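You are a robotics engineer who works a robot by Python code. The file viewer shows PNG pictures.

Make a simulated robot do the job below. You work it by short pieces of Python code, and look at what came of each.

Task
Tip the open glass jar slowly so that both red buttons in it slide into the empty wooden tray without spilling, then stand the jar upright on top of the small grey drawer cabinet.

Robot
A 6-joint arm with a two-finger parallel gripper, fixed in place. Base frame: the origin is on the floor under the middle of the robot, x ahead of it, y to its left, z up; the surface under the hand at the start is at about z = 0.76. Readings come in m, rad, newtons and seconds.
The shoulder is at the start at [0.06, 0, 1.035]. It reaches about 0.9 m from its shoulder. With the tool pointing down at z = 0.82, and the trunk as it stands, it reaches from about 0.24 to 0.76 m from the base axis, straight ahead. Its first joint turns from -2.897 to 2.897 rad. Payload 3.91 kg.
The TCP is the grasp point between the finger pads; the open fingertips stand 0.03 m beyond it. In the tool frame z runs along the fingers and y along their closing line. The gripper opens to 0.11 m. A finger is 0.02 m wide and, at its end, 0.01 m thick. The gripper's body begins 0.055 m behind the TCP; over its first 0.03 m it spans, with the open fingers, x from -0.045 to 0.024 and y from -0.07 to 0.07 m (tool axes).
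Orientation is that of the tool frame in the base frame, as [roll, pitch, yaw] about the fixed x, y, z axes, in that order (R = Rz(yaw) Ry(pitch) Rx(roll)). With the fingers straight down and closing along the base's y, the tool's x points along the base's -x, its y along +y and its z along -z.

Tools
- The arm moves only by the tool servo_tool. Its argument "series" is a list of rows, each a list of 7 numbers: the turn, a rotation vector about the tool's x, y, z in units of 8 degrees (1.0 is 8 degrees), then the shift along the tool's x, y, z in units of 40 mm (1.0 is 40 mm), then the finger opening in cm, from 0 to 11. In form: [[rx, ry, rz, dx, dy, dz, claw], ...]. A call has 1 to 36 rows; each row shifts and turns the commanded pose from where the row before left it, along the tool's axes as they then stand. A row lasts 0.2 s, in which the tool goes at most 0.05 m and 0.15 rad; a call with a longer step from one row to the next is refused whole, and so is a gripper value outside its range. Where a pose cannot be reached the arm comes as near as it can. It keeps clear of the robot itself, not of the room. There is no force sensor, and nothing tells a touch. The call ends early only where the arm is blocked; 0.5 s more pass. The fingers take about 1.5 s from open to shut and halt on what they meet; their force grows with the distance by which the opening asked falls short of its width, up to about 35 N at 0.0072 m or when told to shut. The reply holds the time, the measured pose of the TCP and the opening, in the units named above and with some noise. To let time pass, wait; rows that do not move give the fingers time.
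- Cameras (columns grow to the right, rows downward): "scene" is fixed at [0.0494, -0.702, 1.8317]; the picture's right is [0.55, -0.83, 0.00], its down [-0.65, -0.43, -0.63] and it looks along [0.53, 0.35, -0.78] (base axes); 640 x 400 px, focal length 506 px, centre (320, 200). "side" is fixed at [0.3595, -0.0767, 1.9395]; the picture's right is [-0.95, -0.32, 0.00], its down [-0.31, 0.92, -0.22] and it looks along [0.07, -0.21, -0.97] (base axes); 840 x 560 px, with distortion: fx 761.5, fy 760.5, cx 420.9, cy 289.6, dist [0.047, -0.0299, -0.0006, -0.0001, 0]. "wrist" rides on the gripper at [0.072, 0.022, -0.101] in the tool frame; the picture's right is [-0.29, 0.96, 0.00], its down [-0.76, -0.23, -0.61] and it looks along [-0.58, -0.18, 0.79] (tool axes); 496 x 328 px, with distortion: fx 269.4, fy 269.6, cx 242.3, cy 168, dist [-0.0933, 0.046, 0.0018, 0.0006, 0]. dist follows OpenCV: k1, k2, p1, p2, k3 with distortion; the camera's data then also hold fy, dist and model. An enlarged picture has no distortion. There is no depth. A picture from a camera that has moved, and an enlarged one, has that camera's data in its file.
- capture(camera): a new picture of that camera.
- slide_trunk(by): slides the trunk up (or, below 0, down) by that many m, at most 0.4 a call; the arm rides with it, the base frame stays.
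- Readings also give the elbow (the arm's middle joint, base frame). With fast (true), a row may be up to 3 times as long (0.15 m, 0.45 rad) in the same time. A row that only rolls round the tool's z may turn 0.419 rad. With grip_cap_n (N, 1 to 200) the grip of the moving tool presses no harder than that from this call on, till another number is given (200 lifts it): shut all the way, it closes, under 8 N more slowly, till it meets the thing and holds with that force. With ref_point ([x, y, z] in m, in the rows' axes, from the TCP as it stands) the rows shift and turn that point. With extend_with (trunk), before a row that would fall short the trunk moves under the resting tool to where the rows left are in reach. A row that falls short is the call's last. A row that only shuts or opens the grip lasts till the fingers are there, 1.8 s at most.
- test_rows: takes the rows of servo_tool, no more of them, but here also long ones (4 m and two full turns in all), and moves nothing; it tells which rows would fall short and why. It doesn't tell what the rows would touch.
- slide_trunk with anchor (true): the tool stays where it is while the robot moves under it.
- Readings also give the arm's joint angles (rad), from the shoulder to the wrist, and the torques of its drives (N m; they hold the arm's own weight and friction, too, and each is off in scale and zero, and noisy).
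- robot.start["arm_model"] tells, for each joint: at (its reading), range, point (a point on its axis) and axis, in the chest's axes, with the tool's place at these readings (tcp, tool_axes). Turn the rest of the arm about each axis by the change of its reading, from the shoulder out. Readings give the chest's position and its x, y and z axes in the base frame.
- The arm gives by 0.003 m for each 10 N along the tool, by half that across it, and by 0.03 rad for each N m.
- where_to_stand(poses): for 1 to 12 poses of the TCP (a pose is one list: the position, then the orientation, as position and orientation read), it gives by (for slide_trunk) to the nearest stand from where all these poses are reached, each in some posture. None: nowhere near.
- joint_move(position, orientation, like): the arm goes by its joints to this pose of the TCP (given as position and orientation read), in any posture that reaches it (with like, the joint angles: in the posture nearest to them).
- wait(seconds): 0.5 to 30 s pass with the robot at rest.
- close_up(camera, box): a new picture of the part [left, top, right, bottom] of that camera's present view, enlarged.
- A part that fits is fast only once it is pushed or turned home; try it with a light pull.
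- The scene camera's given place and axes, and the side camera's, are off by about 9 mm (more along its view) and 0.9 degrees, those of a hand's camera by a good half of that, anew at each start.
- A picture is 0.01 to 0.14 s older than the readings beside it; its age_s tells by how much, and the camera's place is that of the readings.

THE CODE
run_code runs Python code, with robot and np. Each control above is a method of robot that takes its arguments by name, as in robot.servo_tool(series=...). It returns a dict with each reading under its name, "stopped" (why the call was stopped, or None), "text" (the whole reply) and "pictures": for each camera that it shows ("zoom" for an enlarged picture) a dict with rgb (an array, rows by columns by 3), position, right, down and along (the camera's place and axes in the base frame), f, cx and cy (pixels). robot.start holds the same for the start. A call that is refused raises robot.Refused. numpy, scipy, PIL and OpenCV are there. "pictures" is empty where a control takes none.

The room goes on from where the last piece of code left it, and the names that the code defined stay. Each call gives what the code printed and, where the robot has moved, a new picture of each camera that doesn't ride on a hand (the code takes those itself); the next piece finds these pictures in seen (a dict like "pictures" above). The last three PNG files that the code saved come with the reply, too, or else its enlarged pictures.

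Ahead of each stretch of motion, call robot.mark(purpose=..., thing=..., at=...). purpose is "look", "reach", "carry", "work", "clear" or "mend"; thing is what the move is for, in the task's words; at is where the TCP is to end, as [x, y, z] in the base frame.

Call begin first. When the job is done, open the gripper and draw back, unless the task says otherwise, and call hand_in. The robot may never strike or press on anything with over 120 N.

Request:
begin()

```text
The code runs in /workdir/runs/start0.
time: 0.0
position: [0.1162, -0.3803, 1.2956]
orientation: [3.142, 0.0, 3.14]
gripper_width: 0.1097
joint angles: [1.424, 0.258, 0.0, 0.901, 0.0, 1.983, -1.424]
joint torques: [-0.01, -12.23, -0.81, -5.42, -0.03, -0.07, -0.02]
elbow: [0.068, -0.0631, 1.3963]
trunk travel left (down, up): [-0.475, 0.115]
chest position: [-0.0007, 0.0005, 1.0348]
chest axes: [[1.0, 0.0004, 0.0002], [-0.0004, 1.0, 0.0003], [-0.0002, -0.0003, 1.0]]
at 0 s; pictures: scene, side
```

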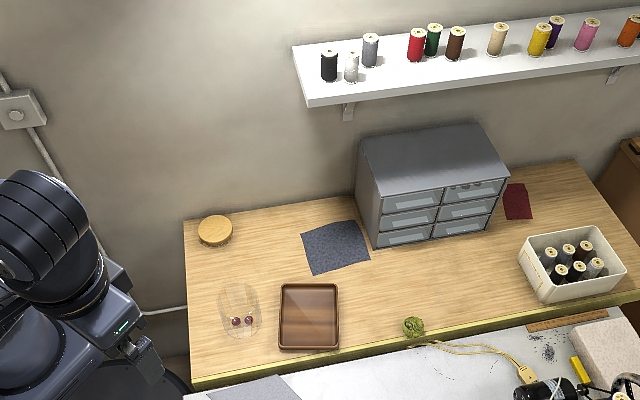

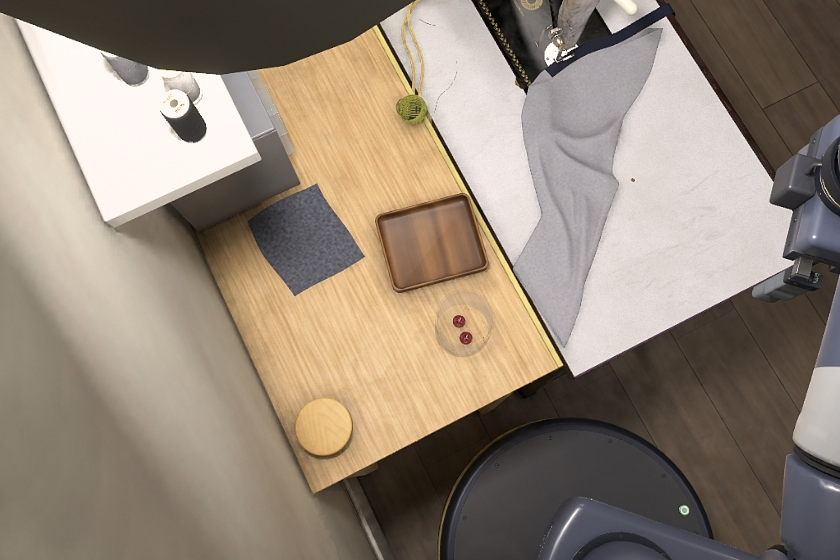

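```python
import numpy as np, json
from PIL import Image
s=robot.start
for k,v in s.items():
    if k!='pictures': print(k, v)
for k,p in s['pictures'].items():
    print(k, {a:b for a,b in p.items() if a!='rgb'})
z1=robot.close_up(camera='scene', box=[190,250,350,370])
z2=robot.close_up(camera='side', box=[360,180,540,370])
z3=robot.close_up(camera='scene', box=[330,100,530,260])
for i,z in enumerate([z1,z2,z3]):
    p=z['pictures']['zoom']; print({a:b for a,b in p.items() if a!='rgb'}, p['rgb'].shape)
    Image.fromarray(p['rgb']).save(f'z{i+1}.png')
```

```text
stopped None
text time: 0.0
position: [0.1162, -0.3803, 1.2956]
orientation: [3.142, 0.0, 3.14]
gripper_width: 0.1097
joint angles: [1.424, 0.258, 0.0, 0.901, 0.0, 1.983, -1.424]
joint torques: [-0.01, -12.23, -0.81, -5.42, -0.03, -0.07, -0.02]
elbow: [0.068, -0.0631, 1.3963]
trunk travel left (down, up): [-0.475, 0.115]
chest position: [-0.0007, 0.0005, 1.0348]
chest axes: [[1.0, 0.0004, 0.0002], [-0.0004, 1.0, 0.0003], [-0.0002, -0.0003, 1.0]]
time 0.0
position [0.1162, -0.3803, 1.2956]
orientation [3.142, 0.0, 3.14]
gripper_width 0.1097
joint angles [1.424, 0.258, 0.0, 0.901, 0.0, 1.983, -1.424]
joint torques [-0.01, -12.23, -0.81, -5.42, -0.03, -0.07, -0.02]
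elbow [0.068, -0.0631, 1.3963]
trunk travel left (down, up) [-0.475, 0.115]
chest position [-0.0007, 0.0005, 1.0348]
chest axes [[1.0, 0.0004, 0.0002], [-0.0004, 1.0, 0.0003], [-0.0002, -0.0003, 1.0]]
arm_model {'at': [1.42332, 0.25883, 0.0, 0.90007, 0.0, 1.98269, -1.42367], 'range': [[-2.86234, 2.86234], [-1.46608, 2.05949], [0.0, 0.0], [0.03491, 2.6529], [-2.86234, 2.86234], [-2.00713, 2.00713], [-3.00197, 3.00197]], 'point': [[0.0602, 0.0003, -0.1655], [0.0602, 0.0003, 0.0001], [0.0643, -0.0273, 0.1057], [0.0697, -0.0631, 0.3597], [0.0859, -0.1724, 0.3753], [0.1167, -0.3795, 0.4668], [0.1167, -0.3795, 0.3968]], 'axis': [[-0.0002, -0.0003, -1.0], [0.9891, 0.1469, -0.0002], [0.0, 0.0, 0.0], [0.9891, 0.1469, -0.0002], [0.1347, -0.9063, 0.4006], [0.9892, 0.1469, -0.0003], [-0.0003, -0.0003, -1.0]], 'slides': [False, False, False, False, False, False, False], 'tcp': [0.1167, -0.3795, 0.2618], 'tool_axes': [[-1.0, -0.0004, 0.0003], [-0.0004, 1.0, -0.0003], [-0.0003, -0.0003, -1.0]]}
scene {'position': array([ 0.0494, -0.702 ,  1.8317]), 'right': array([ 0.5532, -0.8331,  0.    ]), 'down': array([-0.6457, -0.4287, -0.6319]), 'along': array([ 0.5264,  0.3495, -0.7751]), 'f': 506.2, 'cx': 320.0, 'cy': 200.0, 'age_s': 0.057}
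wrist {'position': array([ 0.0451, -0.3575,  1.3977]), 'right': array([2.898e-01, 9.571e-01, 7.000e-04]), 'down': array([ 0.7604, -0.2307,  0.6071]), 'along': array([ 0.5811, -0.1754, -0.7946]), 'f': 269.4, 'cx': 242.3, 'cy': 168.0, 'fy': 269.6, 'dist': array([-0.0933,  0.046 ,  0.0018,  0.0006,  0.    ]), 'model': 'radial', 'age_s': 0.032}
side {'position': array([ 0.3595, -0.0767,  1.9395]), 'right': array([-0.9487, -0.3162,  0.    ]), 'down': array([-0.3081,  0.9247, -0.2237]), 'along': array([ 0.0707, -0.2122, -0.9747]), 'f': 761.5, 'cx': 420.9, 'cy': 289.6, 'fy': 760.5, 'dist': array([ 0.047 , -0.0299, -0.0006, -0.0001,  0.    ]), 'model': 'radial', 'age_s': 0.056}
{'position': array([ 0.0494, -0.702 ,  1.8317]), 'right': array([ 0.5532, -0.8331,  0.    ]), 'down': array([-0.6457, -0.4287, -0.6319]), 'along': array([ 0.5264,  0.3495, -0.7751]), 'f': 1687.4, 'cx': 486.7, 'cy': -166.7, 'age_s': 0.057} (400, 640, 3)
{'position': array([ 0.3595, -0.0767,  1.9395]), 'right': array([-0.9487, -0.3162,  0.    ]), 'down': array([-0.3081,  0.9247, -0.2237]), 'along': array([ 0.0707, -0.2122, -0.9747]), 'f': 2260.8, 'cx': 333.6, 'cy': 325.2, 'age_s': 0.056} (564, 840, 3)
{'position': array([ 0.0494, -0.702 ,  1.8317]), 'right': array([ 0.5532, -0.8331,  0.    ]), 'down': array([-0.6457, -0.4287, -0.6319]), 'along': array([ 0.5264,  0.3495, -0.7751]), 'f': 1265.6, 'cx': 45.0, 'cy': 250.0, 'age_s': 0.057} (400, 640, 3)
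at 0 s; pictures: z1.png, z2.png, z3.png
```

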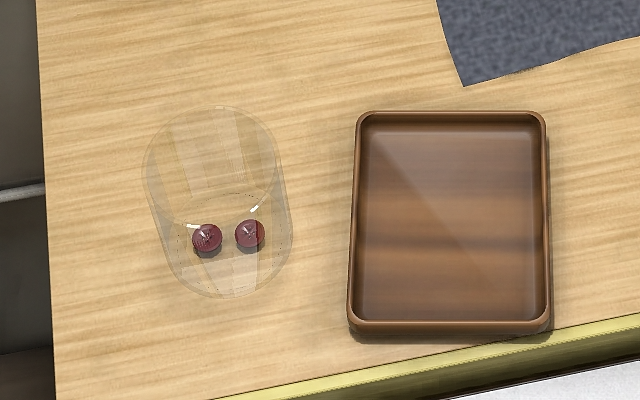

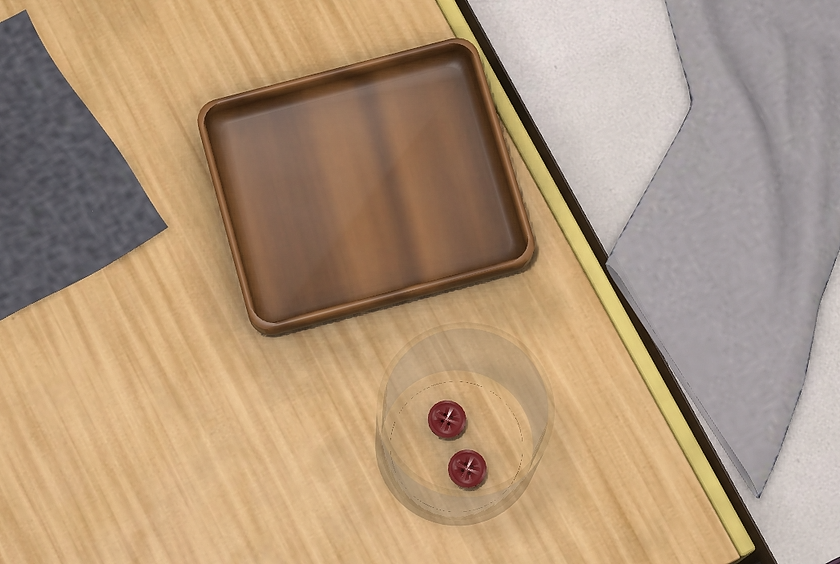

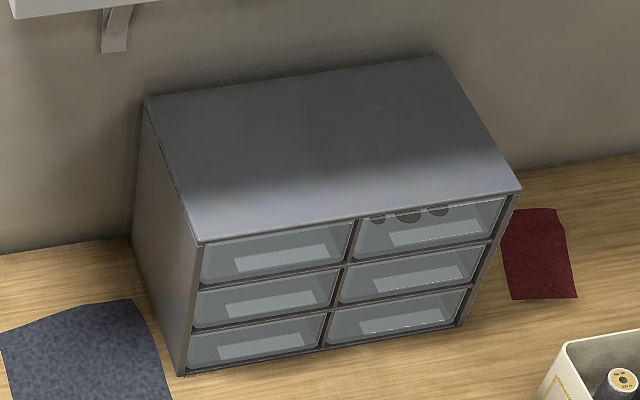

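```python
w=robot.capture(camera='wrist')['pictures']['wrist']
W0=w
Image.fromarray(w['rgb']).resize((992,656),Image.LANCZOS).save('w0.png')
z4=robot.close_up(camera='side', box=[90,60,330,260])
z5=robot.close_up(camera='scene', box=[200,270,285,350])
for i,z in [(4,z4),(5,z5)]:
    p=z['pictures']['zoom']; print({a:b for a,b in p.items() if a!='rgb'}, p['rgb'].shape)
    Image.fromarray(p['rgb']).save(f'z{i}.png')
```

```text
{'position': array([ 0.3595, -0.0767,  1.9395]), 'right': array([-0.9487, -0.3162,  0.    ]), 'down': array([-0.3081,  0.9247, -0.2237]), 'along': array([ 0.0707, -0.2122, -0.9747]), 'f': 2154.9, 'cx': 1012.3, 'cy': 647.1, 'age_s': 0.056} (564, 840, 3)
{'position': array([ 0.0494, -0.702 ,  1.8317]), 'right': array([ 0.5532, -0.8331,  0.    ]), 'down': array([-0.6457, -0.4287, -0.6319]), 'along': array([ 0.5264,  0.3495, -0.7751]), 'f': 2531.1, 'cx': 707.5, 'cy': -350.0, 'age_s': 0.057} (400, 640, 3)
at 0 s; pictures: w0.png, z4.png, z5.png
```

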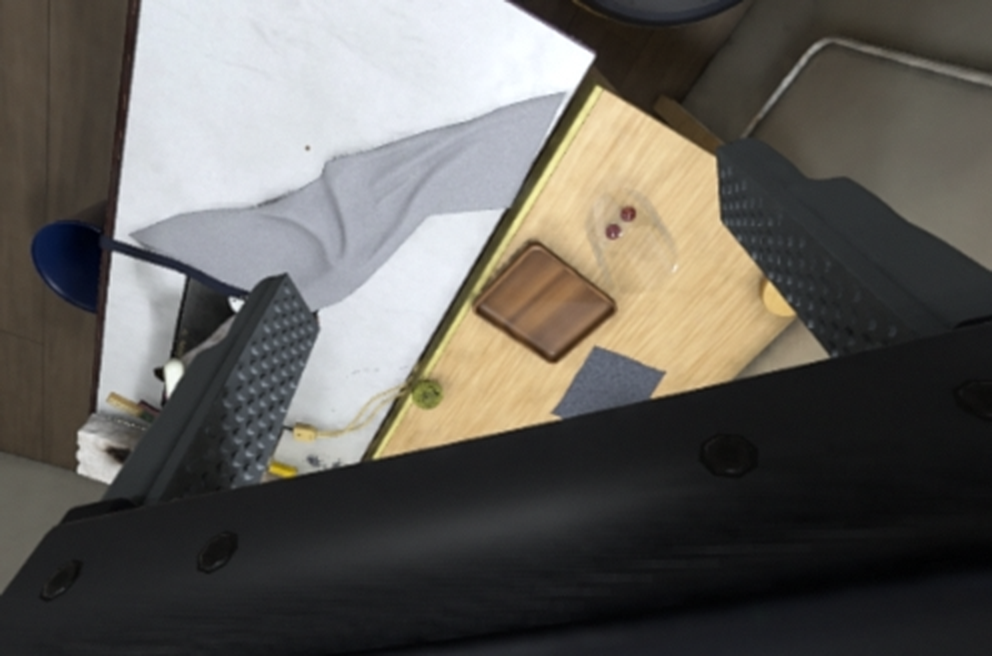

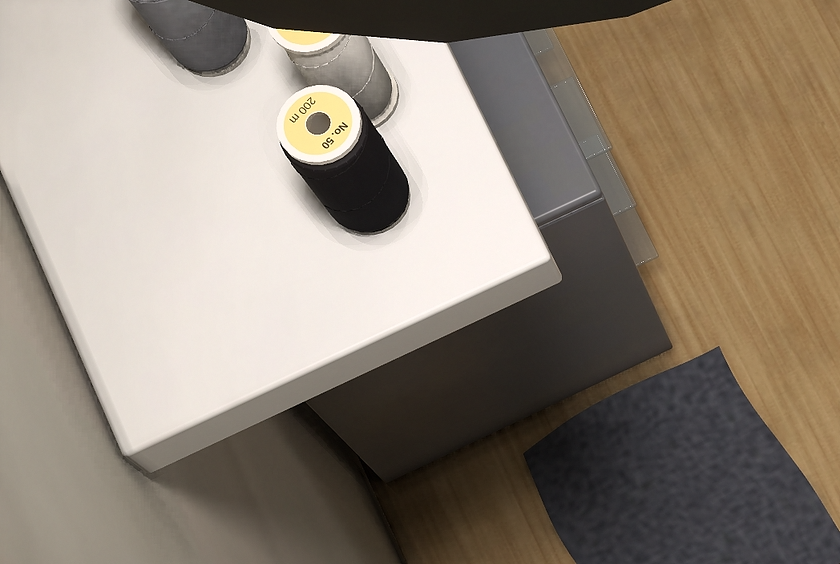

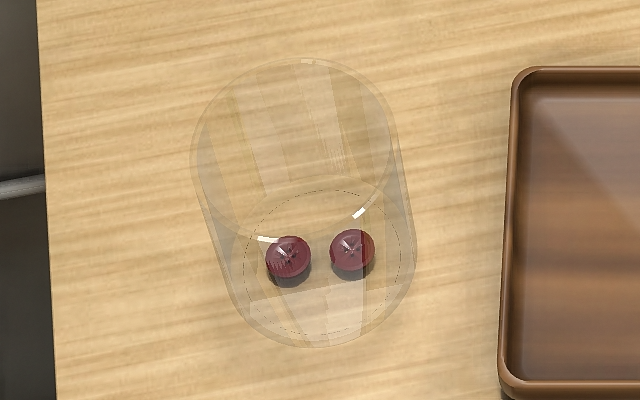

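```python
import cv2
from scipy.spatial.transform import Rotation as Rot
from scipy.optimize import least_squares
def camR(p): 
    R=np.array([p['right'],p['down'],p['along']],float)
    U,_,Vt=np.linalg.svd(R); return U@Vt
def Kof(p): return np.array([[p['f'],0,p['cx']],[0,p.get('fy',p['f']),p['cy']],[0,0,1.]])
def ray(p,uv):
    d=p.get('dist',None)
    n=cv2.undistortPoints(np.array([[uv]],float),Kof(p),None if d is None else np.array(d,float))[0,0]
    v=camR(p).T@np.array([n[0],n[1],1.]); return np.array(p['position'],float), v/np.linalg.norm(v)
def proj(p,X):
    X=np.atleast_2d(np.array(X,float)); Xc=(X-np.array(p['position']))@camR(p).T
    d=p.get('dist',None)
    uv,_=cv2.projectPoints(Xc,np.zeros(3),np.zeros(3),Kof(p),None if d is None else np.array(d,float))
    return uv[:,0,:]
def tri(rays):
    A=np.zeros((3,3));b=np.zeros(3)
    for o,v in rays:
        M=np.eye(3)-np.outer(v,v);A+=M;b+=M@o
    X=np.linalg.solve(A,b)
    return X,[round(float(np.linalg.norm(np.cross(X-o,v))),4) for o,v in rays]
def onz(p,uv,z):
    o,v=ray(p,uv); return o+v*(z-o[2])/v[2]
np.set_printoptions(precision=4,suppress=True)
Z1,Z2,Z3,Z4,Z5=[z['pictures']['zoom'] for z in (z1,z2,z3,z4,z5)]
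SC=s['pictures']['scene'];SD=s['pictures']['side']
pts={
'b1':[(Z5,(288,257)),(Z2,(467,469)),(W0,(628/2-.25,214/2-.25))],
'b2':[(Z5,(352,249)),(Z2,(447,419)),(W0,(613/2-.25,231/2-.25))],
'trayA(far-left)':[(Z1,(360,115)),(Z2,(255,326)),(W0,(615/2,306/2))],
'trayB':[(Z1,(542,115)),(Z2,(203,106)),(W0,(552/2,360/2))],
'trayC':[(Z1,(548,327)),(Z2,(469,43)),(W0,(475/2,305/2))],
'trayD':[(Z1,(351,326)),(Z2,(531,260)),(W0,(534/2,242/2))],
'cloth1':[(Z1,(464,86)),(Z2,(167,228)),(W0,(594/2,346/2))],
'cloth2':[(SC,(301,233)),(SD,(296,295)),(W0,(666/2,372/2))],
'cloth3':[(SC,(370,259)),(Z2,(26,10)),(W0,(552/2,414/2))],
'cabtopFL':[(Z3,(196,243)),(Z4,(602,196))],
'cabbotFL':[(Z3,(177,376)),(Z4,(671,348))],
'cabbotBL':[(Z3,(131,239)),(Z4,(386,481))],
'shelfFLtop':[(SC,(307,99)),(Z4,(551,258))],
'shelfBLtop':[(SC,(292,46)),(Z4,(126,455))],
'yarn':[(SC,(413,327)),(SD,(411,109)),(W0,(427/2,393/2))],
'lid':[(SC,(215,228)),(SD,(324,427))],
'tablecorner':[(SC,(184,221)),(SD,(313,493))],
'tablecornerF':[(SC,(191,381)),(SD,(561,368)),(W0,(598/2,86/2))],
}
for k,v in pts.items():
    print(k,*tri([ray(p,uv) for p,uv in v]), tri([ray(p,uv) for p,uv in v[:2]])[0])
```

```text
b1 [ 0.3559 -0.2738  0.8029] [0.0043, 0.0021, 0.003] [ 0.3564 -0.2751  0.8067]
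b2 [ 0.3736 -0.2949  0.803 ] [0.005, 0.0024, 0.0035] [ 0.3742 -0.2964  0.8078]
trayA(far-left) [ 0.4811 -0.3083  0.8108] [0.0051, 0.002, 0.0037] [ 0.4809 -0.3091  0.8183]
trayB [ 0.5472 -0.4109  0.8119] [0.0073, 0.0041, 0.0048] [ 0.5462 -0.4123  0.8207]
trayC [ 0.4269 -0.491   0.8042] [0.0062, 0.0048, 0.0052] [ 0.4261 -0.4934  0.8085]
trayD [ 0.3586 -0.3893  0.8057] [0.0045, 0.003, 0.0017] [ 0.3589 -0.3898  0.8085]
cloth1 [ 0.5453 -0.3478  0.7999] [0.0054, 0.0042, 0.0021] [ 0.5451 -0.3489  0.8014]
cloth2 [ 0.6249 -0.2553  0.8036] [0.0081, 0.0048, 0.0048] [ 0.6241 -0.2579  0.8094]
cloth3 [ 0.6561 -0.4357  0.8049] [0.006, 0.0045, 0.0037] [ 0.6555 -0.4376  0.8063]
cabtopFL [ 0.6833 -0.429   1.0031] [0.0055, 0.0055] [ 0.6833 -0.429   1.0031]
cabbotFL [ 0.6821 -0.4299  0.8027] [0.0054, 0.0054] [ 0.6821 -0.4299  0.8027]
cabbotBL [ 0.8016 -0.3059  0.8081] [0.005, 0.005] [ 0.8016 -0.3059  0.8081]
shelfFLtop [ 0.6012 -0.304   1.267 ] [0.005, 0.005] [ 0.6012 -0.304   1.267 ]
shelfBLtop [ 0.7077 -0.1954  1.2707] [0.0061, 0.0061] [ 0.7077 -0.1954  1.2707]
yarn [ 0.555  -0.6026  0.8083] [0.0052, 0.0043, 0.0012] [ 0.5545 -0.6027  0.8106]
lid [ 0.5109 -0.0842  0.8303] [0.0036, 0.0036] [ 0.5109 -0.0842  0.8303]
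tablecorner [0.4956 0.0085 0.8083] [0.0023, 0.0023] [0.4956 0.0085 0.8083]
tablecornerF [ 0.2056 -0.2784  0.7929] [0.0042, 0.0015, 0.0029] [ 0.2069 -0.2784  0.7967]
at 0 s; pictures: none, as the robot has not moved
```

```python
z6=robot.close_up(camera='side', box=[415,280,515,370])
Z6=z6['pictures']['zoom']
def enh(rgb,g=3.0,sig=25,sc=2):
    a=rgb.astype(np.float32); m=cv2.GaussianBlur(a,(0,0),sig)
    o=np.clip(128+g*(a-m),0,255).astype(np.uint8)
    return cv2.resize(o,None,fx=sc,fy=sc,interpolation=cv2.INTER_CUBIC)
Image.fromarray(enh(Z6['rgb'],4,sc=1.5)).save('a.png')
Image.fromarray(enh(Z5['rgb'],4)).save('b.png')
z7=robot.close_up(camera='scene', box=[0,230,220,400])
z8=robot.close_up(camera='side', box=[700,110,840,330])
a=z7['pictures']['zoom']['rgb'];b=z8['pictures']['zoom']['rgb']
print(a.shape,b.shape, Z6['rgb'].shape)
c=np.zeros((564,640+840,3),np.uint8);c[:400,:640]=a;c[:,640:]=b
Image.fromarray((255*(c/255.)**0.7).astype(np.uint8)).save('c.png')
```

```text
(400, 640, 3) (564, 840, 3) (564, 840, 3)
at 0 s; pictures: a.png, b.png, c.png
```

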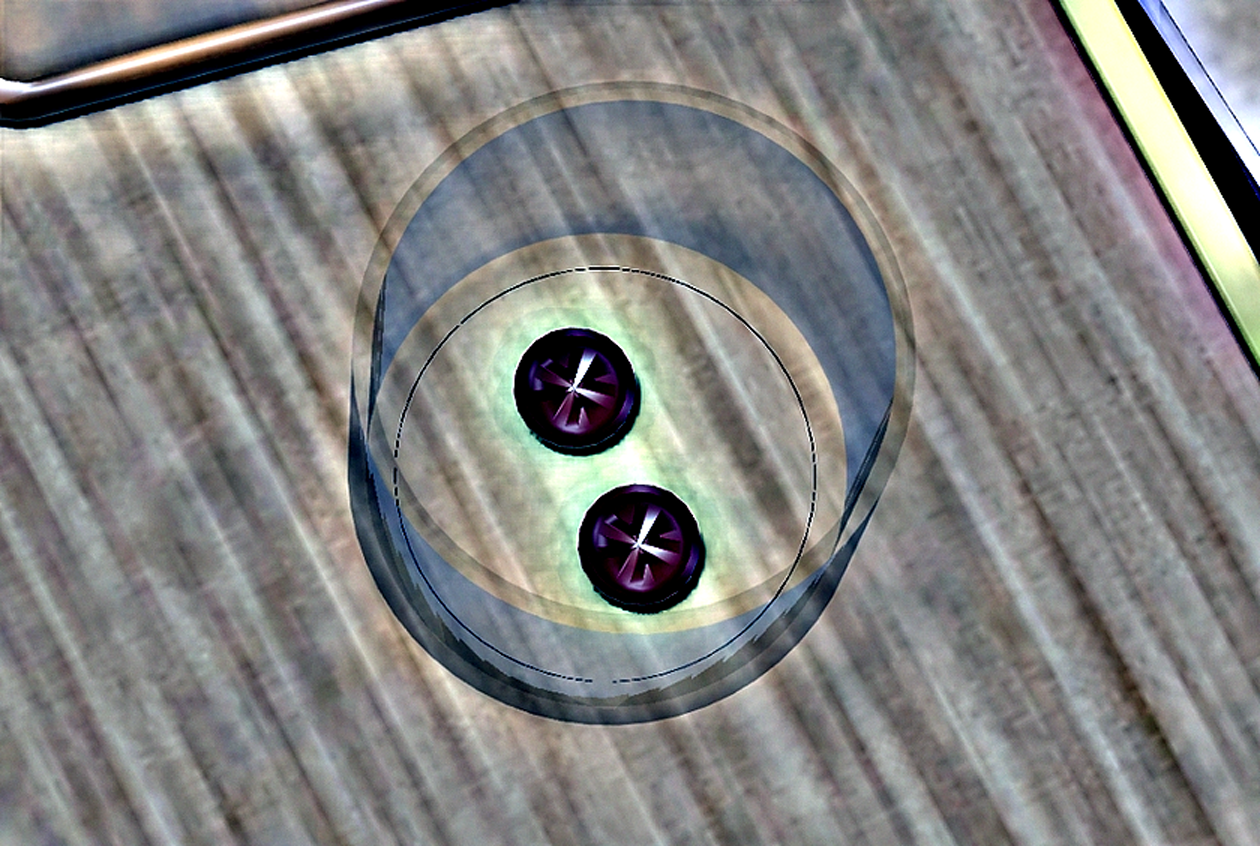

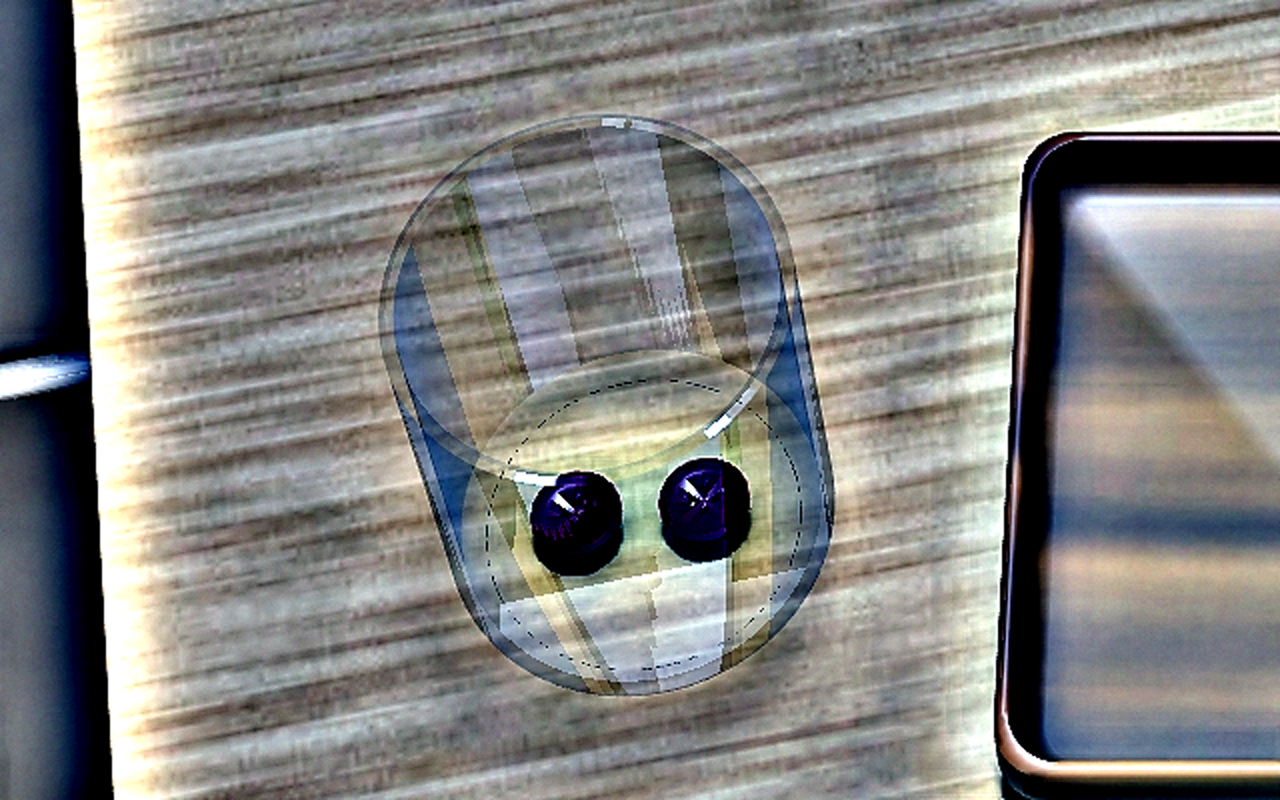

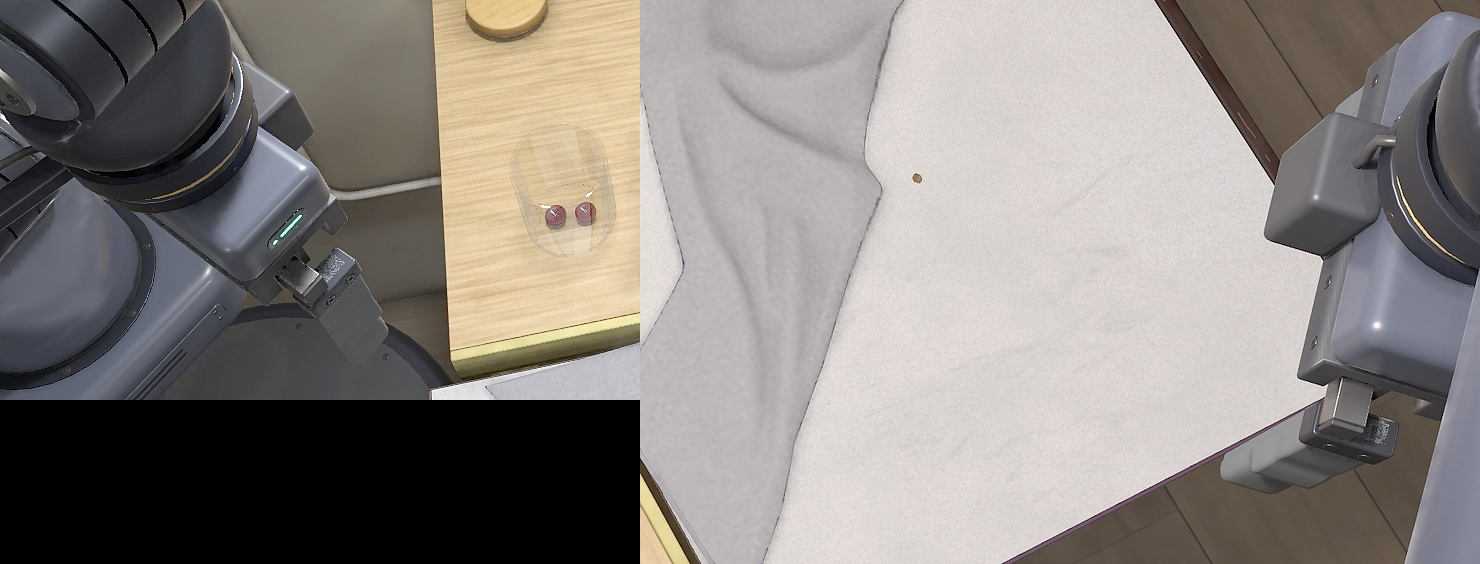

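```python
def which(p):
    pos=np.array(p['position'])
    if np.linalg.norm(pos-SC['position'])<1e-3: return 'scene'
    if np.linalg.norm(pos-SD['position'])<1e-3: return 'side'
    return 'wrist'
TCP0=np.array(s['position'])
def adj(p,c):
    q=dict(p); R=camR(p)
    Rn=Rot.from_rotvec(c[3:]).as_matrix()@R   # camera-frame rotation
    q['right'],q['down'],q['along']=Rn
    q['position']=np.array(p['position'])+R.T@c[:3]
    return q
pts['b1']=[(Z5,(574/2,511/2)),(Z6,(638/1.5,545/1.5)),(W0,(628/2-.25,214/2-.25))]
pts['b2']=[(Z5,(703/2,499/2)),(Z6,(573/1.5,389/1.5)),(W0,(613/2-.25,231/2-.25))]
pts['jartop']=[(Z5,(588/2,299/2)),(Z6,(634/1.5,357/1.5))]
pts['jarbot']=[(Z5,(644/2,525/2)),(Z6,(605/1.5,475/1.5))]
pts['whitecorner']=[(SC,(184,395)),(SD,(575,376)),(W0,(596/2,54/2))]
pts['spot']=[(z8['pictures']['zoom'],(917-640,178)),(W0,(307/2,148/2))]
pts['plug']=[(SC,(527,374)),(W0,(305/2,433/2))]
names=list(pts)
sig={k:1.0 for k in names}
for k in ['b1','b2','jartop','jarbot']: sig[k]=0.4
flat=['cloth1','cloth2','cloth3','cabbotFL','cabbotBL','jarbot','tablecorner']
def res(x):
    C={'scene':x[0:6],'side':x[6:12],'wrist':x[12:18]}; r=[]
    for n,k in (('scene',1),('side',1),('wrist',.55)):
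        r+=list(C[n][:3]/(np.array([.004,.004,.008])*k))+list(C[n][3:]/(np.radians(.55)*k))
    X=x[19:].reshape(-1,3)
    for i,k in enumerate(names):
        for p,uv in pts[k]:
            n=which(p); f0={'scene':506.2,'side':761.5,'wrist':269.4}[n]
            r+=list((proj(adj(p,C[n]),X[i])[0]-uv)/(p['f']/f0)/(0.7*sig[k]))
    for k in flat: r.append((X[names.index(k),2]-x[18])/0.002)
    for a,b in (('jartop','jarbot'),('cabtopFL','cabbotFL')):
        r+=list((X[names.index(a),:2]-X[names.index(b),:2])/0.001)
    return np.array(r)
x0=np.r_[np.zeros(18),0.8,np.concatenate([tri([ray(p,uv) for p,uv in pts[k]])[0] for k in names])]
sol=least_squares(res,x0,loss='soft_l1',x_scale=0.01)
x=sol.x; CC={'scene':x[0:6],'side':x[6:12],'wrist':x[12:18]}
cov=np.linalg.inv(sol.jac.T@sol.jac); sd=np.sqrt(np.diag(cov))
print(CC,x[18],sd[18],sol.cost,len(sol.fun))
P={k:x[19+3*i:22+3*i] for i,k in enumerate(names)}
for i,k in enumerate(names): print(k,P[k],sd[19+3*i:22+3*i])
A=lambda p:adj(p,CC[which(p)])
zt=P['jartop'][2]
for uv in [(352,370),(915,350),(634,81),(634,633)]:
    print(np.linalg.norm(onz(A(Z6),np.array(uv)/1.5,zt)-P['jartop']))
for uv in [(348,470),(605,725)]:
    print('bot',np.linalg.norm(onz(A(Z6),np.array(uv)/1.5,x[18]+.006)[:2]-P['jarbot'][:2]))
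print('cab top', [onz(A(Z3),uv,P['cabtopFL'][2]) for uv in [(196,243),(521,188),(441,55),(145,99)]])
```

```text
{'scene': array([-0.0017,  0.0005,  0.0017,  0.0042,  0.0024,  0.0019]), 'side': array([ 0.0008, -0.0015, -0.0141,  0.0027,  0.004 ,  0.0053]), 'wrist': array([ 0.0001,  0.0001,  0.0028, -0.0013,  0.0016, -0.0008])} 0.7908740114585892 0.010173461989258399 17.15774714921974 145
b1 [ 0.3556 -0.2725  0.7974] [0.0051 0.0039 0.0096]
b2 [ 0.3737 -0.2937  0.7963] [0.0052 0.0038 0.0097]
trayA(far-left) [ 0.4832 -0.3072  0.8034] [0.0063 0.0041 0.0102]
trayB [ 0.5489 -0.4107  0.8075] [0.007  0.0041 0.0103]
trayC [ 0.4268 -0.4925  0.7998] [0.0059 0.0041 0.0102]
trayD [ 0.3584 -0.3889  0.8005] [0.0052 0.0037 0.01  ]
cloth1 [ 0.5475 -0.3463  0.7908] [0.0069 0.0041 0.0102]
cloth2 [ 0.6287 -0.2527  0.7921] [0.008  0.0045 0.0104]
cloth3 [ 0.6612 -0.4357  0.7925] [0.0083 0.0044 0.0104]
cabtopFL [ 0.6879 -0.4272  0.9947] [0.0081 0.0042 0.0078]
cabbotFL [ 0.6876 -0.4274  0.7902] [0.0083 0.0043 0.0101]
cabbotBL [ 0.8109 -0.3011  0.791 ] [0.0102 0.0048 0.0104]
shelfFLtop [ 0.6044 -0.302   1.2618] [0.0059 0.0035 0.0049]
shelfBLtop [ 0.7138 -0.1901  1.2627] [0.0073 0.0042 0.0055]
yarn [ 0.5577 -0.6033  0.8017] [0.0073 0.005  0.0104]
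lid [ 0.5127 -0.0767  0.814 ] [0.0066 0.0054 0.0105]
tablecorner [0.4973 0.0181 0.7907] [0.0066 0.0063 0.0104]
tablecornerF [ 0.204  -0.2774  0.7884] [0.0043 0.0039 0.0102]
jartop [ 0.3653 -0.2835  0.8916] [0.0049 0.0037 0.0083]
jarbot [ 0.3644 -0.2834  0.7884] [0.0052 0.0038 0.0099]
whitecorner [ 0.177  -0.275   0.7674] [0.0043 0.0039 0.0106]
spot [ 0.1775 -0.6168  0.7657] [0.0045 0.0059 0.0135]
plug [ 0.6076 -0.8473  0.7765] [0.0089 0.0075 0.0125]
0.042666689022351295
0.04235402955960814
0.042723737478760425
0.04197034670019705
bot 0.042566542496140454
bot 0.04265561221678357
cab top [array([ 0.6879, -0.4274,  0.9947]), array([ 0.9021, -0.6352,  0.9947]), array([ 1.0252, -0.5088,  0.9947]), array([ 0.8138, -0.3014,  0.9947])]
at 0 s; pictures: none, as the robot has not moved
```

```python
AM=s['arm_model']; q0=np.array(AM['at']); RNG=np.array(AM['range'])
def fk(q,chest=np.array([-0.0007,0.0005,1.0348]),full=False):
    R=np.eye(3);t=np.zeros(3);J=[]
    for i in range(7):
        pt=np.array(AM['point'][i]);ax=np.array(AM['axis'][i],float)
        J.append(R@pt+t+chest)
        if np.linalg.norm(ax)<.5: continue
        Ri=Rot.from_rotvec(ax/np.linalg.norm(ax)*(q[i]-q0[i])).as_matrix()
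        t=t+R@(pt-Ri@pt);R=R@Ri
    p=R@np.array(AM['tcp'])+t+chest; Rt=R@Rot.from_matrix(np.array(AM['tool_axes']).T).as_matrix()
    return (p,Rt,J) if full else (p,Rt)
idx=[0,1,3,4,5,6]
def ik(p,R,qi,chest=np.array([-0.0007,0.0005,1.0348])):
    def f(x):
        q=np.zeros(7);q[idx]=x;pp,RR=fk(q,chest)
        return np.r_[pp-p,0.2*Rot.from_matrix(R@RR.T).as_rotvec(),1e-4*(x-np.array(qi)[idx])]
    r=least_squares(f,np.array(qi,float)[idx]);q=np.zeros(7);q[idx]=r.x
    return q,np.linalg.norm(r.fun[:6])
def Rtool(head,pitch,roll=0):
    h,t=np.radians([head,pitch])
    z=np.array([np.cos(h)*np.cos(t),np.sin(h)*np.cos(t),-np.sin(t)]);y=np.array([-np.sin(h),np.cos(h),0]);x=np.cross(y,z)
    return np.c_[x,y,z]@Rot.from_euler('z',roll,degrees=True).as_matrix()
SH=np.array([0.0595,0.0008])
def radial(p): return np.degrees(np.arctan2(p[1]-SH[1],p[0]-SH[0]))
print(fk(s['joint angles']))
J0=np.array([0.365,-0.2835,0.85]);hd=radial(J0);print(hd)
for th in (20,25,30):
  for back,up in ((0,0),(0.03,0.03),(0.05,0.05),(0.03,0.1),(0.06,0.12)):
    R=Rtool(hd,th);p=J0-0.008*R[:,2]-back*Rtool(hd,0)[:,2]+[0,0,up]
    q,e=ik(p,R,[0.75,1,0,2.3,0,-1.3,0]);print(th,back,up,q,round(e,4))
    if back in(0,0.05): print('   ',robot.where_to_stand(poses=[list(p)+list(Rot.from_matrix(R).as_euler('xyz'))])['text'][:200])
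# gripper's side box and the camera place in the pictures
Z7=z7['pictures']['zoom'];Z8=z8['pictures']['zoom']
p0,R0=TCP0,Rot.from_euler('xyz',s['orientation']).as_matrix()
def drawpts(p,Xs,sc=2):
    im=cv2.resize((255*(p['rgb']/255.)**0.7).astype(np.uint8),None,fx=sc,fy=sc)
    for X,c in Xs:
        for uv in proj(p,X): cv2.circle(im,tuple(int(v) for v in (uv+.5)*sc),3,c,-1)
    return im
import itertools
def box(xr,yr,zr): return np.array(list(itertools.product(xr,yr,zr)),float)
T=lambda X:X@R0.T+p0
Xs=[(T(box((-.01,.01),(-.065,-.055,.055,.065),(.03,))),(255,0,0)),(T(box((-.045,.024),(-.06,.06),(-.055,-.085))),(0,255,0)),(T(np.array([[.072,.022,-.101]])),(255,255,0)),(T(box((-.085,-.045),(-.021,.021),(-.075,-.115))),(0,255,255))]
Image.fromarray(drawpts(A(Z7),Xs)).save('a.png');Image.fromarray(drawpts(A(Z8),Xs)[:,600:]).save('b.png')
```

```text
(array([ 0.1157, -0.3787,  1.2966]), array([[-1.    , -0.    , -0.0004],
       [-0.    ,  1.    ,  0.0001],
       [ 0.0004,  0.0001, -1.    ]]))
-42.94142452846219
20 0 0 [ 0.7496  1.0193  0.      2.2643 -0.0003 -1.3636  0.0004] 0.0
    by: 0.0
20 0.03 0.03 [ 0.7497  0.9193  0.      2.3854 -0.0003 -1.3849  0.0003] 0.0
20 0.05 0.05 [ 0.7498  0.8437  0.      2.4634 -0.0004 -1.3871  0.0003] 0.0
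    by: -0.2
20 0.03 0.1 [ 0.7498  0.5581  0.      2.4358 -0.0005 -1.074   0.0005] 0.0
20 0.06 0.12 [ 0.75    0.4283  0.      2.5257 -0.0006 -1.034   0.0006] 0.0
25 0 0 [ 0.7497  0.9423  0.      2.2669 -0.0003 -1.202   0.0004] 0.0
    by: 0.0
25 0.03 0.03 [ 0.7497  0.8289  0.      2.3841 -0.0004 -1.2057  0.0004] 0.0
25 0.05 0.05 [ 0.7498  0.7412  0.      2.4584 -0.0005 -1.1925  0.0004] 0.0
    by: -0.2
25 0.03 0.1 [ 0.7499  0.4722  0.      2.4155 -0.0006 -0.8805  0.0006] 0.0
25 0.06 0.12 [ 0.75    0.3303  0.      2.4995 -0.0008 -0.8226  0.0007] 0.0
30 0 0 [ 0.7497  0.869   0.      2.2602 -0.0004 -1.0348  0.0005] 0.0
    by: 0.0
30 0.03 0.03 [ 0.7498  0.7437  0.      2.3729 -0.0004 -1.0222  0.0005] 0.0
30 0.05 0.05 [ 0.7498  0.6463  0.      2.4433 -0.0005 -0.9952  0.0005] 0.0
    by: 0.1
30 0.03 0.1 [ 0.7499  0.3997  0.      2.3866 -0.0008 -0.6918  0.0008] 0.0
30 0.06 0.12 [ 0.75    0.2516  0.      2.4649 -0.001  -0.6221  0.001 ] 0.0
at 0 s; pictures: scene, side, a.png, b.png
```

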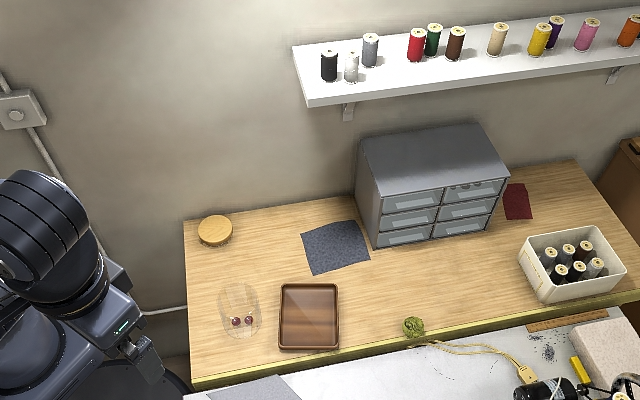

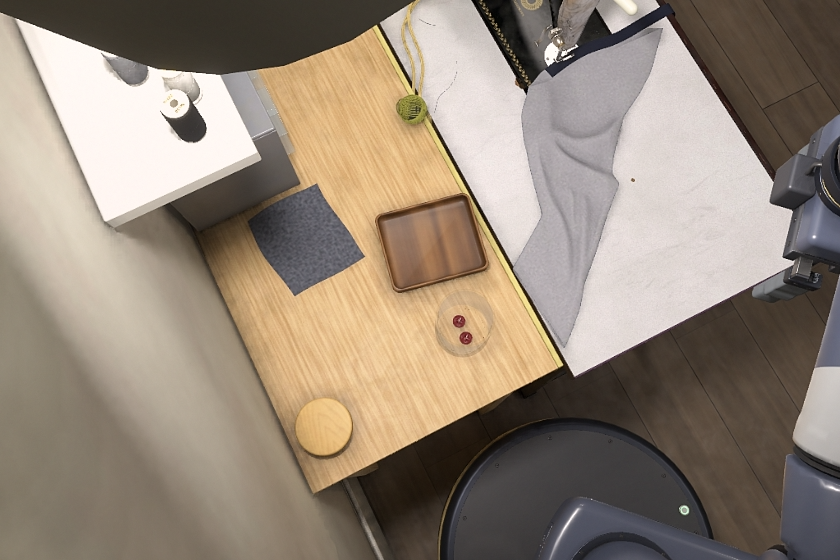

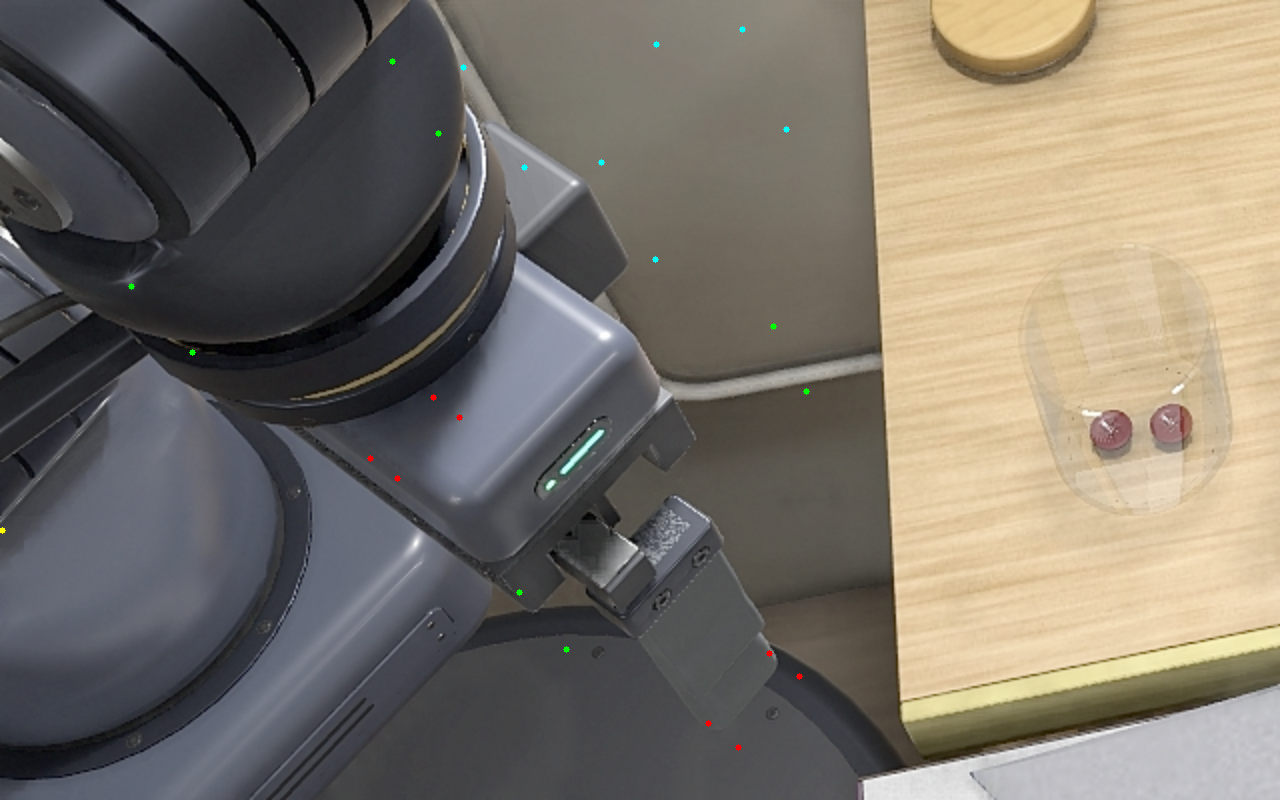

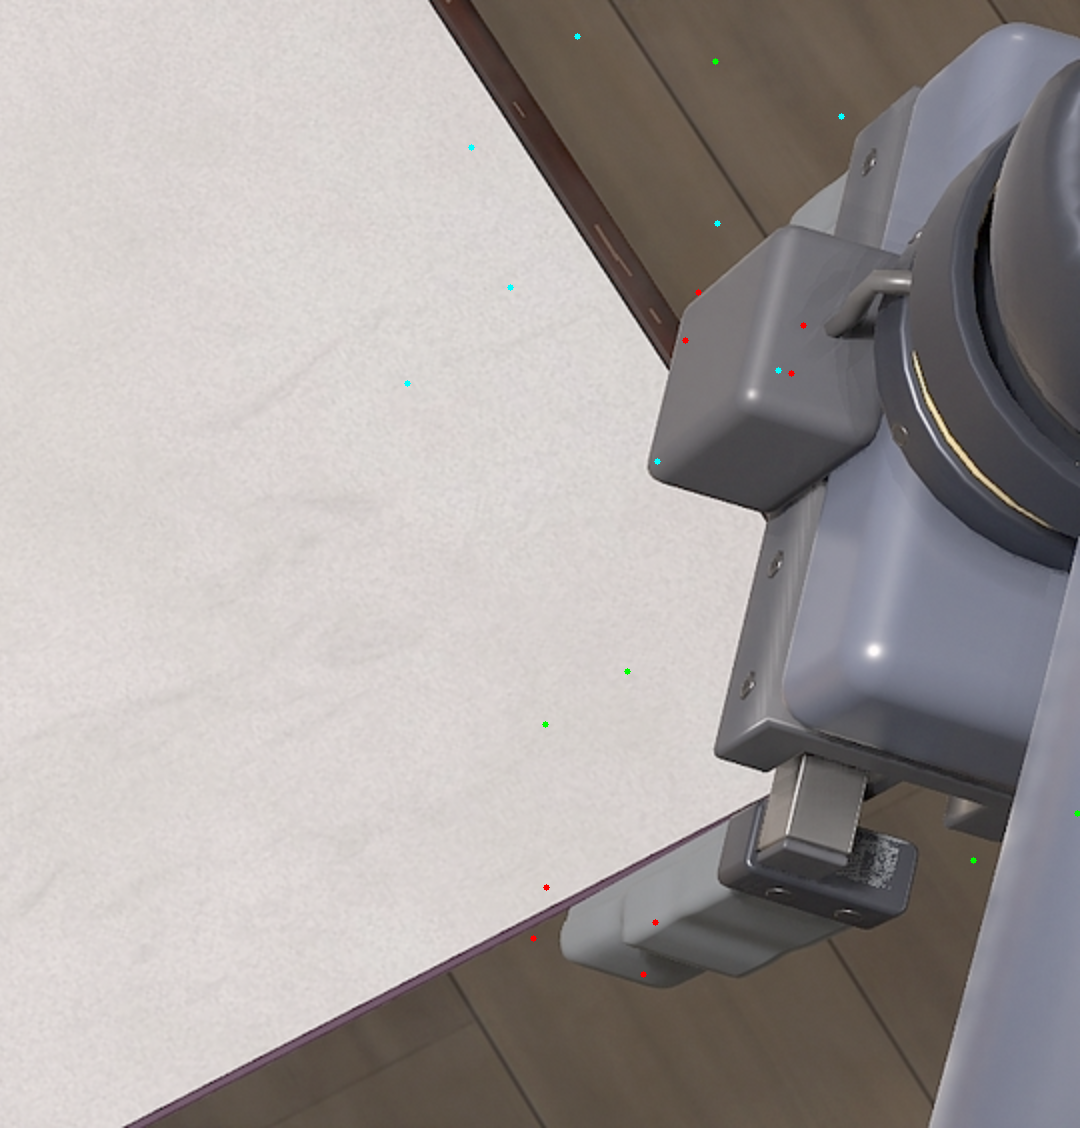

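```python
a_=np.array([0.7175,-0.6965,0]);n_=np.array([0.6965,0.7175,0])
def wf(p): p=np.array(p);return np.array([p@a_,p@n_,p[2]])
def fw(a,n,z): return a*a_+n*n_+np.array([0,0,z])
z9=robot.close_up(camera='scene', box=[280,70,400,145]);Z9=z9['pictures']['zoom']
Image.fromarray(cv2.resize(Z9['rgb'],None,fx=1.5,fy=1.5)).save('a.png')
def zat(p,uv,xy):
    o,v=ray(p,uv);t=(np.array(xy[:2])-o[:2])@v[:2]/(v[:2]@v[:2]);return o+t*v
print('shelf bottom',zat(A(Z4),(562,279),P['shelfFLtop']),zat(A(Z4),(152,472),P['shelfBLtop']),zat(A(SC),(309,107),P['shelfFLtop']))
for k in P: print(k,wf(P[k]))
def grip_pts(w):
    h=w/2
    G=[box((-.01,.01),(-h-.01,h+.01),(.03,0.0)),box((-.015,.015),(-h-.015,h+.015),(-.0,-.055)),box((-.008,.008),(-h-.015,h+.015),(-.07,)),box((-.024,.024),(-.048,.048),(-.055,-.105)),box((-.045,),(-.018,.018),(-.065,-.105))]
    an=np.linspace(0,2*np.pi,16,endpoint=False)
    for zz,r in((-.105,.04),(-.135,.045),(-.205,.06)): G.append(np.c_[r*np.cos(an),r*np.sin(an),zz+0*an])
    G.append(np.array([.078,.024,-.109])+0.028*box((-1,1),(-1,1),(-1,1))/1.5)
    return np.vstack(G)
RJ,HJ=0.0427,0.101
def jar_in_tool(th,hg,back):
    u=Rtool(0,th).T@np.array([0,0,1.]); c=np.array([0,0,back])
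    return u,c-hg*u
def lip(Rt,u,b):
    uw=Rt@u;d=np.array([0,0,-1.]);d=d-uw*(uw@d);d/=np.linalg.norm(d)+1e-9
    return Rt@(b+HJ*u)+RJ*d,uw
for th in (22,):
  for hg in (0.05,0.058):
    u,b=jar_in_tool(th,hg,0.006)
    for be in (22,30):
      for ro in (90,100,115,130,145,160,170):
        Rt=Rtool(-45,be,ro);l,uw=lip(Rt,u,b);G=grip_pts(.085)@Rt.T
        i=G[:,2].argmin()
        print(th,hg,be,ro,'tilt',round(np.degrees(np.arccos(uw[2]))),'az',round(np.degrees(np.arctan2(uw[1],uw[0]))),'lip',l,'lowest-lip',round(G[i,2]-l[2],4),grip_pts(.085)[i])
```

```text
shelf bottom [ 0.6045 -0.3019  1.2435] [ 0.7136 -0.1908  1.2413] [ 0.6061 -0.3043  1.2437]
b1 [0.4449 0.0522 0.7974]
b2 [0.4727 0.0495 0.7963]
trayA(far-left) [0.5607 0.1161 0.8034]
trayB [0.6799 0.0876 0.8075]
trayC [ 0.6493 -0.0561  0.7998]
trayD [ 0.528  -0.0294  0.8005]
cloth1 [0.634  0.1329 0.7908]
cloth2 [0.6271 0.2566 0.7921]
cloth3 [0.7779 0.1479 0.7925]
cabtopFL [0.7911 0.1726 0.9947]
cabbotFL [0.791  0.1723 0.7902]
cabbotBL [0.7915 0.3487 0.791 ]
shelfFLtop [0.644  0.2043 1.2618]
shelfBLtop [0.6446 0.3607 1.2627]
yarn [ 0.8203 -0.0444  0.8017]
lid [0.4213 0.3021 0.814 ]
tablecorner [0.3442 0.3594 0.7907]
tablecornerF [ 0.3396 -0.0569  0.7884]
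jartop [0.4595 0.051  0.8916]
jarbot [0.4589 0.0505 0.7884]
whitecorner [ 0.3185 -0.074   0.7674]
spot [ 0.5569 -0.3189  0.7657]
plug [ 1.0261 -0.1848  0.7765]
22 0.05 22 90 tilt 82 az -156 lip [-0.0475 -0.0273 -0.0374] lowest-lip -0.0225 [-0.01   -0.0525  0.03  ]
22 0.05 22 100 tilt 91 az -159 lip [-0.0433 -0.022  -0.0454] lowest-lip -0.0154 [-0.01   -0.0525  0.03  ]
22 0.05 22 115 tilt 103 az -165 lip [-0.035  -0.014  -0.0552] lowest-lip -0.004 [-0.01   -0.0525  0.03  ]
22 0.05 22 130 tilt 114 az -174 lip [-0.0248 -0.0071 -0.0622] lowest-lip 0.0077 [-0.01   -0.0525  0.03  ]
22 0.05 22 145 tilt 124 az 175 lip [-0.014  -0.0024 -0.0663] lowest-lip 0.0195 [-0.01   -0.0525  0.03  ]
22 0.05 22 160 tilt 132 az 160 lip [-0.005  -0.0007 -0.0681] lowest-lip 0.0315 [-0.01   -0.0525  0.03  ]
22 0.05 22 170 tilt 135 az 148 lip [-0.0011 -0.0008 -0.0685] lowest-lip 0.0397 [-0.01   -0.0525  0.03  ]
22 0.05 30 90 tilt 79 az -154 lip [-0.0487 -0.0289 -0.0354] lowest-lip -0.0251 [ 0.01   -0.0525  0.03  ]
22 0.05 30 100 tilt 87 az -159 lip [-0.0458 -0.0227 -0.0432] lowest-lip -0.0181 [-0.01   -0.0525  0.03  ]
22 0.05 30 115 tilt 99 az -167 lip [-0.0391 -0.0137 -0.053 ] lowest-lip -0.0069 [-0.01   -0.0525  0.03  ]
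22 0.05 30 130 tilt 109 az -176 lip [-0.0304 -0.0059 -0.0601] lowest-lip 0.0047 [-0.01   -0.0525  0.03  ]
22 0.05 30 145 tilt 118 az 172 lip [-0.021  -0.0002 -0.0647] lowest-lip 0.0165 [-0.01   -0.0525  0.03  ]
22 0.05 30 160 tilt 125 az 158 lip [-0.0128  0.0031 -0.0671] lowest-lip 0.0284 [-0.01   -0.0525  0.03  ]
22 0.05 30 170 tilt 127 az 147 lip [-0.0088  0.0045 -0.0678] lowest-lip 0.0364 [-0.01   -0.0525  0.03  ]
22 0.058 22 90 tilt 82 az -156 lip [-0.0403 -0.024  -0.0385] lowest-lip -0.0214 [-0.01   -0.0525  0.03  ]
22 0.058 22 100 tilt 91 az -159 lip [-0.0359 -0.0192 -0.0453] lowest-lip -0.0155 [-0.01   -0.0525  0.03  ]
22 0.058 22 115 tilt 103 az -165 lip [-0.0274 -0.0121 -0.0535] lowest-lip -0.0058 [-0.01   -0.0525  0.03  ]
22 0.058 22 130 tilt 114 az -174 lip [-0.0175 -0.0063 -0.0589] lowest-lip 0.0044 [-0.01   -0.0525  0.03  ]
22 0.058 22 145 tilt 124 az 175 lip [-0.0075 -0.003  -0.0618] lowest-lip 0.015 [-0.01   -0.0525  0.03  ]
22 0.058 22 160 tilt 132 az 160 lip [ 0.0006 -0.0027 -0.0627] lowest-lip 0.0261 [-0.01   -0.0525  0.03  ]
22 0.058 22 170 tilt 135 az 148 lip [ 0.0037 -0.0038 -0.0628] lowest-lip 0.034 [-0.01   -0.0525  0.03  ]
22 0.058 30 90 tilt 79 az -154 lip [-0.0416 -0.0255 -0.0369] lowest-lip -0.0236 [ 0.01   -0.0525  0.03  ]
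22 0.058 30 100 tilt 87 az -159 lip [-0.0383 -0.0199 -0.0436] lowest-lip -0.0177 [-0.01   -0.0525  0.03  ]
22 0.058 30 115 tilt 99 az -167 lip [-0.0314 -0.0119 -0.0517] lowest-lip -0.0081 [-0.01   -0.0525  0.03  ]
22 0.058 30 130 tilt 109 az -176 lip [-0.0228 -0.0054 -0.0575] lowest-lip 0.0021 [-0.01   -0.0525  0.03  ]
22 0.058 30 145 tilt 118 az 172 lip [-0.014  -0.0012 -0.0609] lowest-lip 0.0127 [-0.01   -0.0525  0.03  ]
22 0.058 30 160 tilt 125 az 158 lip [-0.0067  0.0006 -0.0626] lowest-lip 0.0239 [-0.01   -0.0525  0.03  ]
22 0.058 30 170 tilt 127 az 147 lip [-0.0034  0.001  -0.063 ] lowest-lip 0.0316 [-0.01   -0.0525  0.03  ]
at 0 s; pictures: a.png
```

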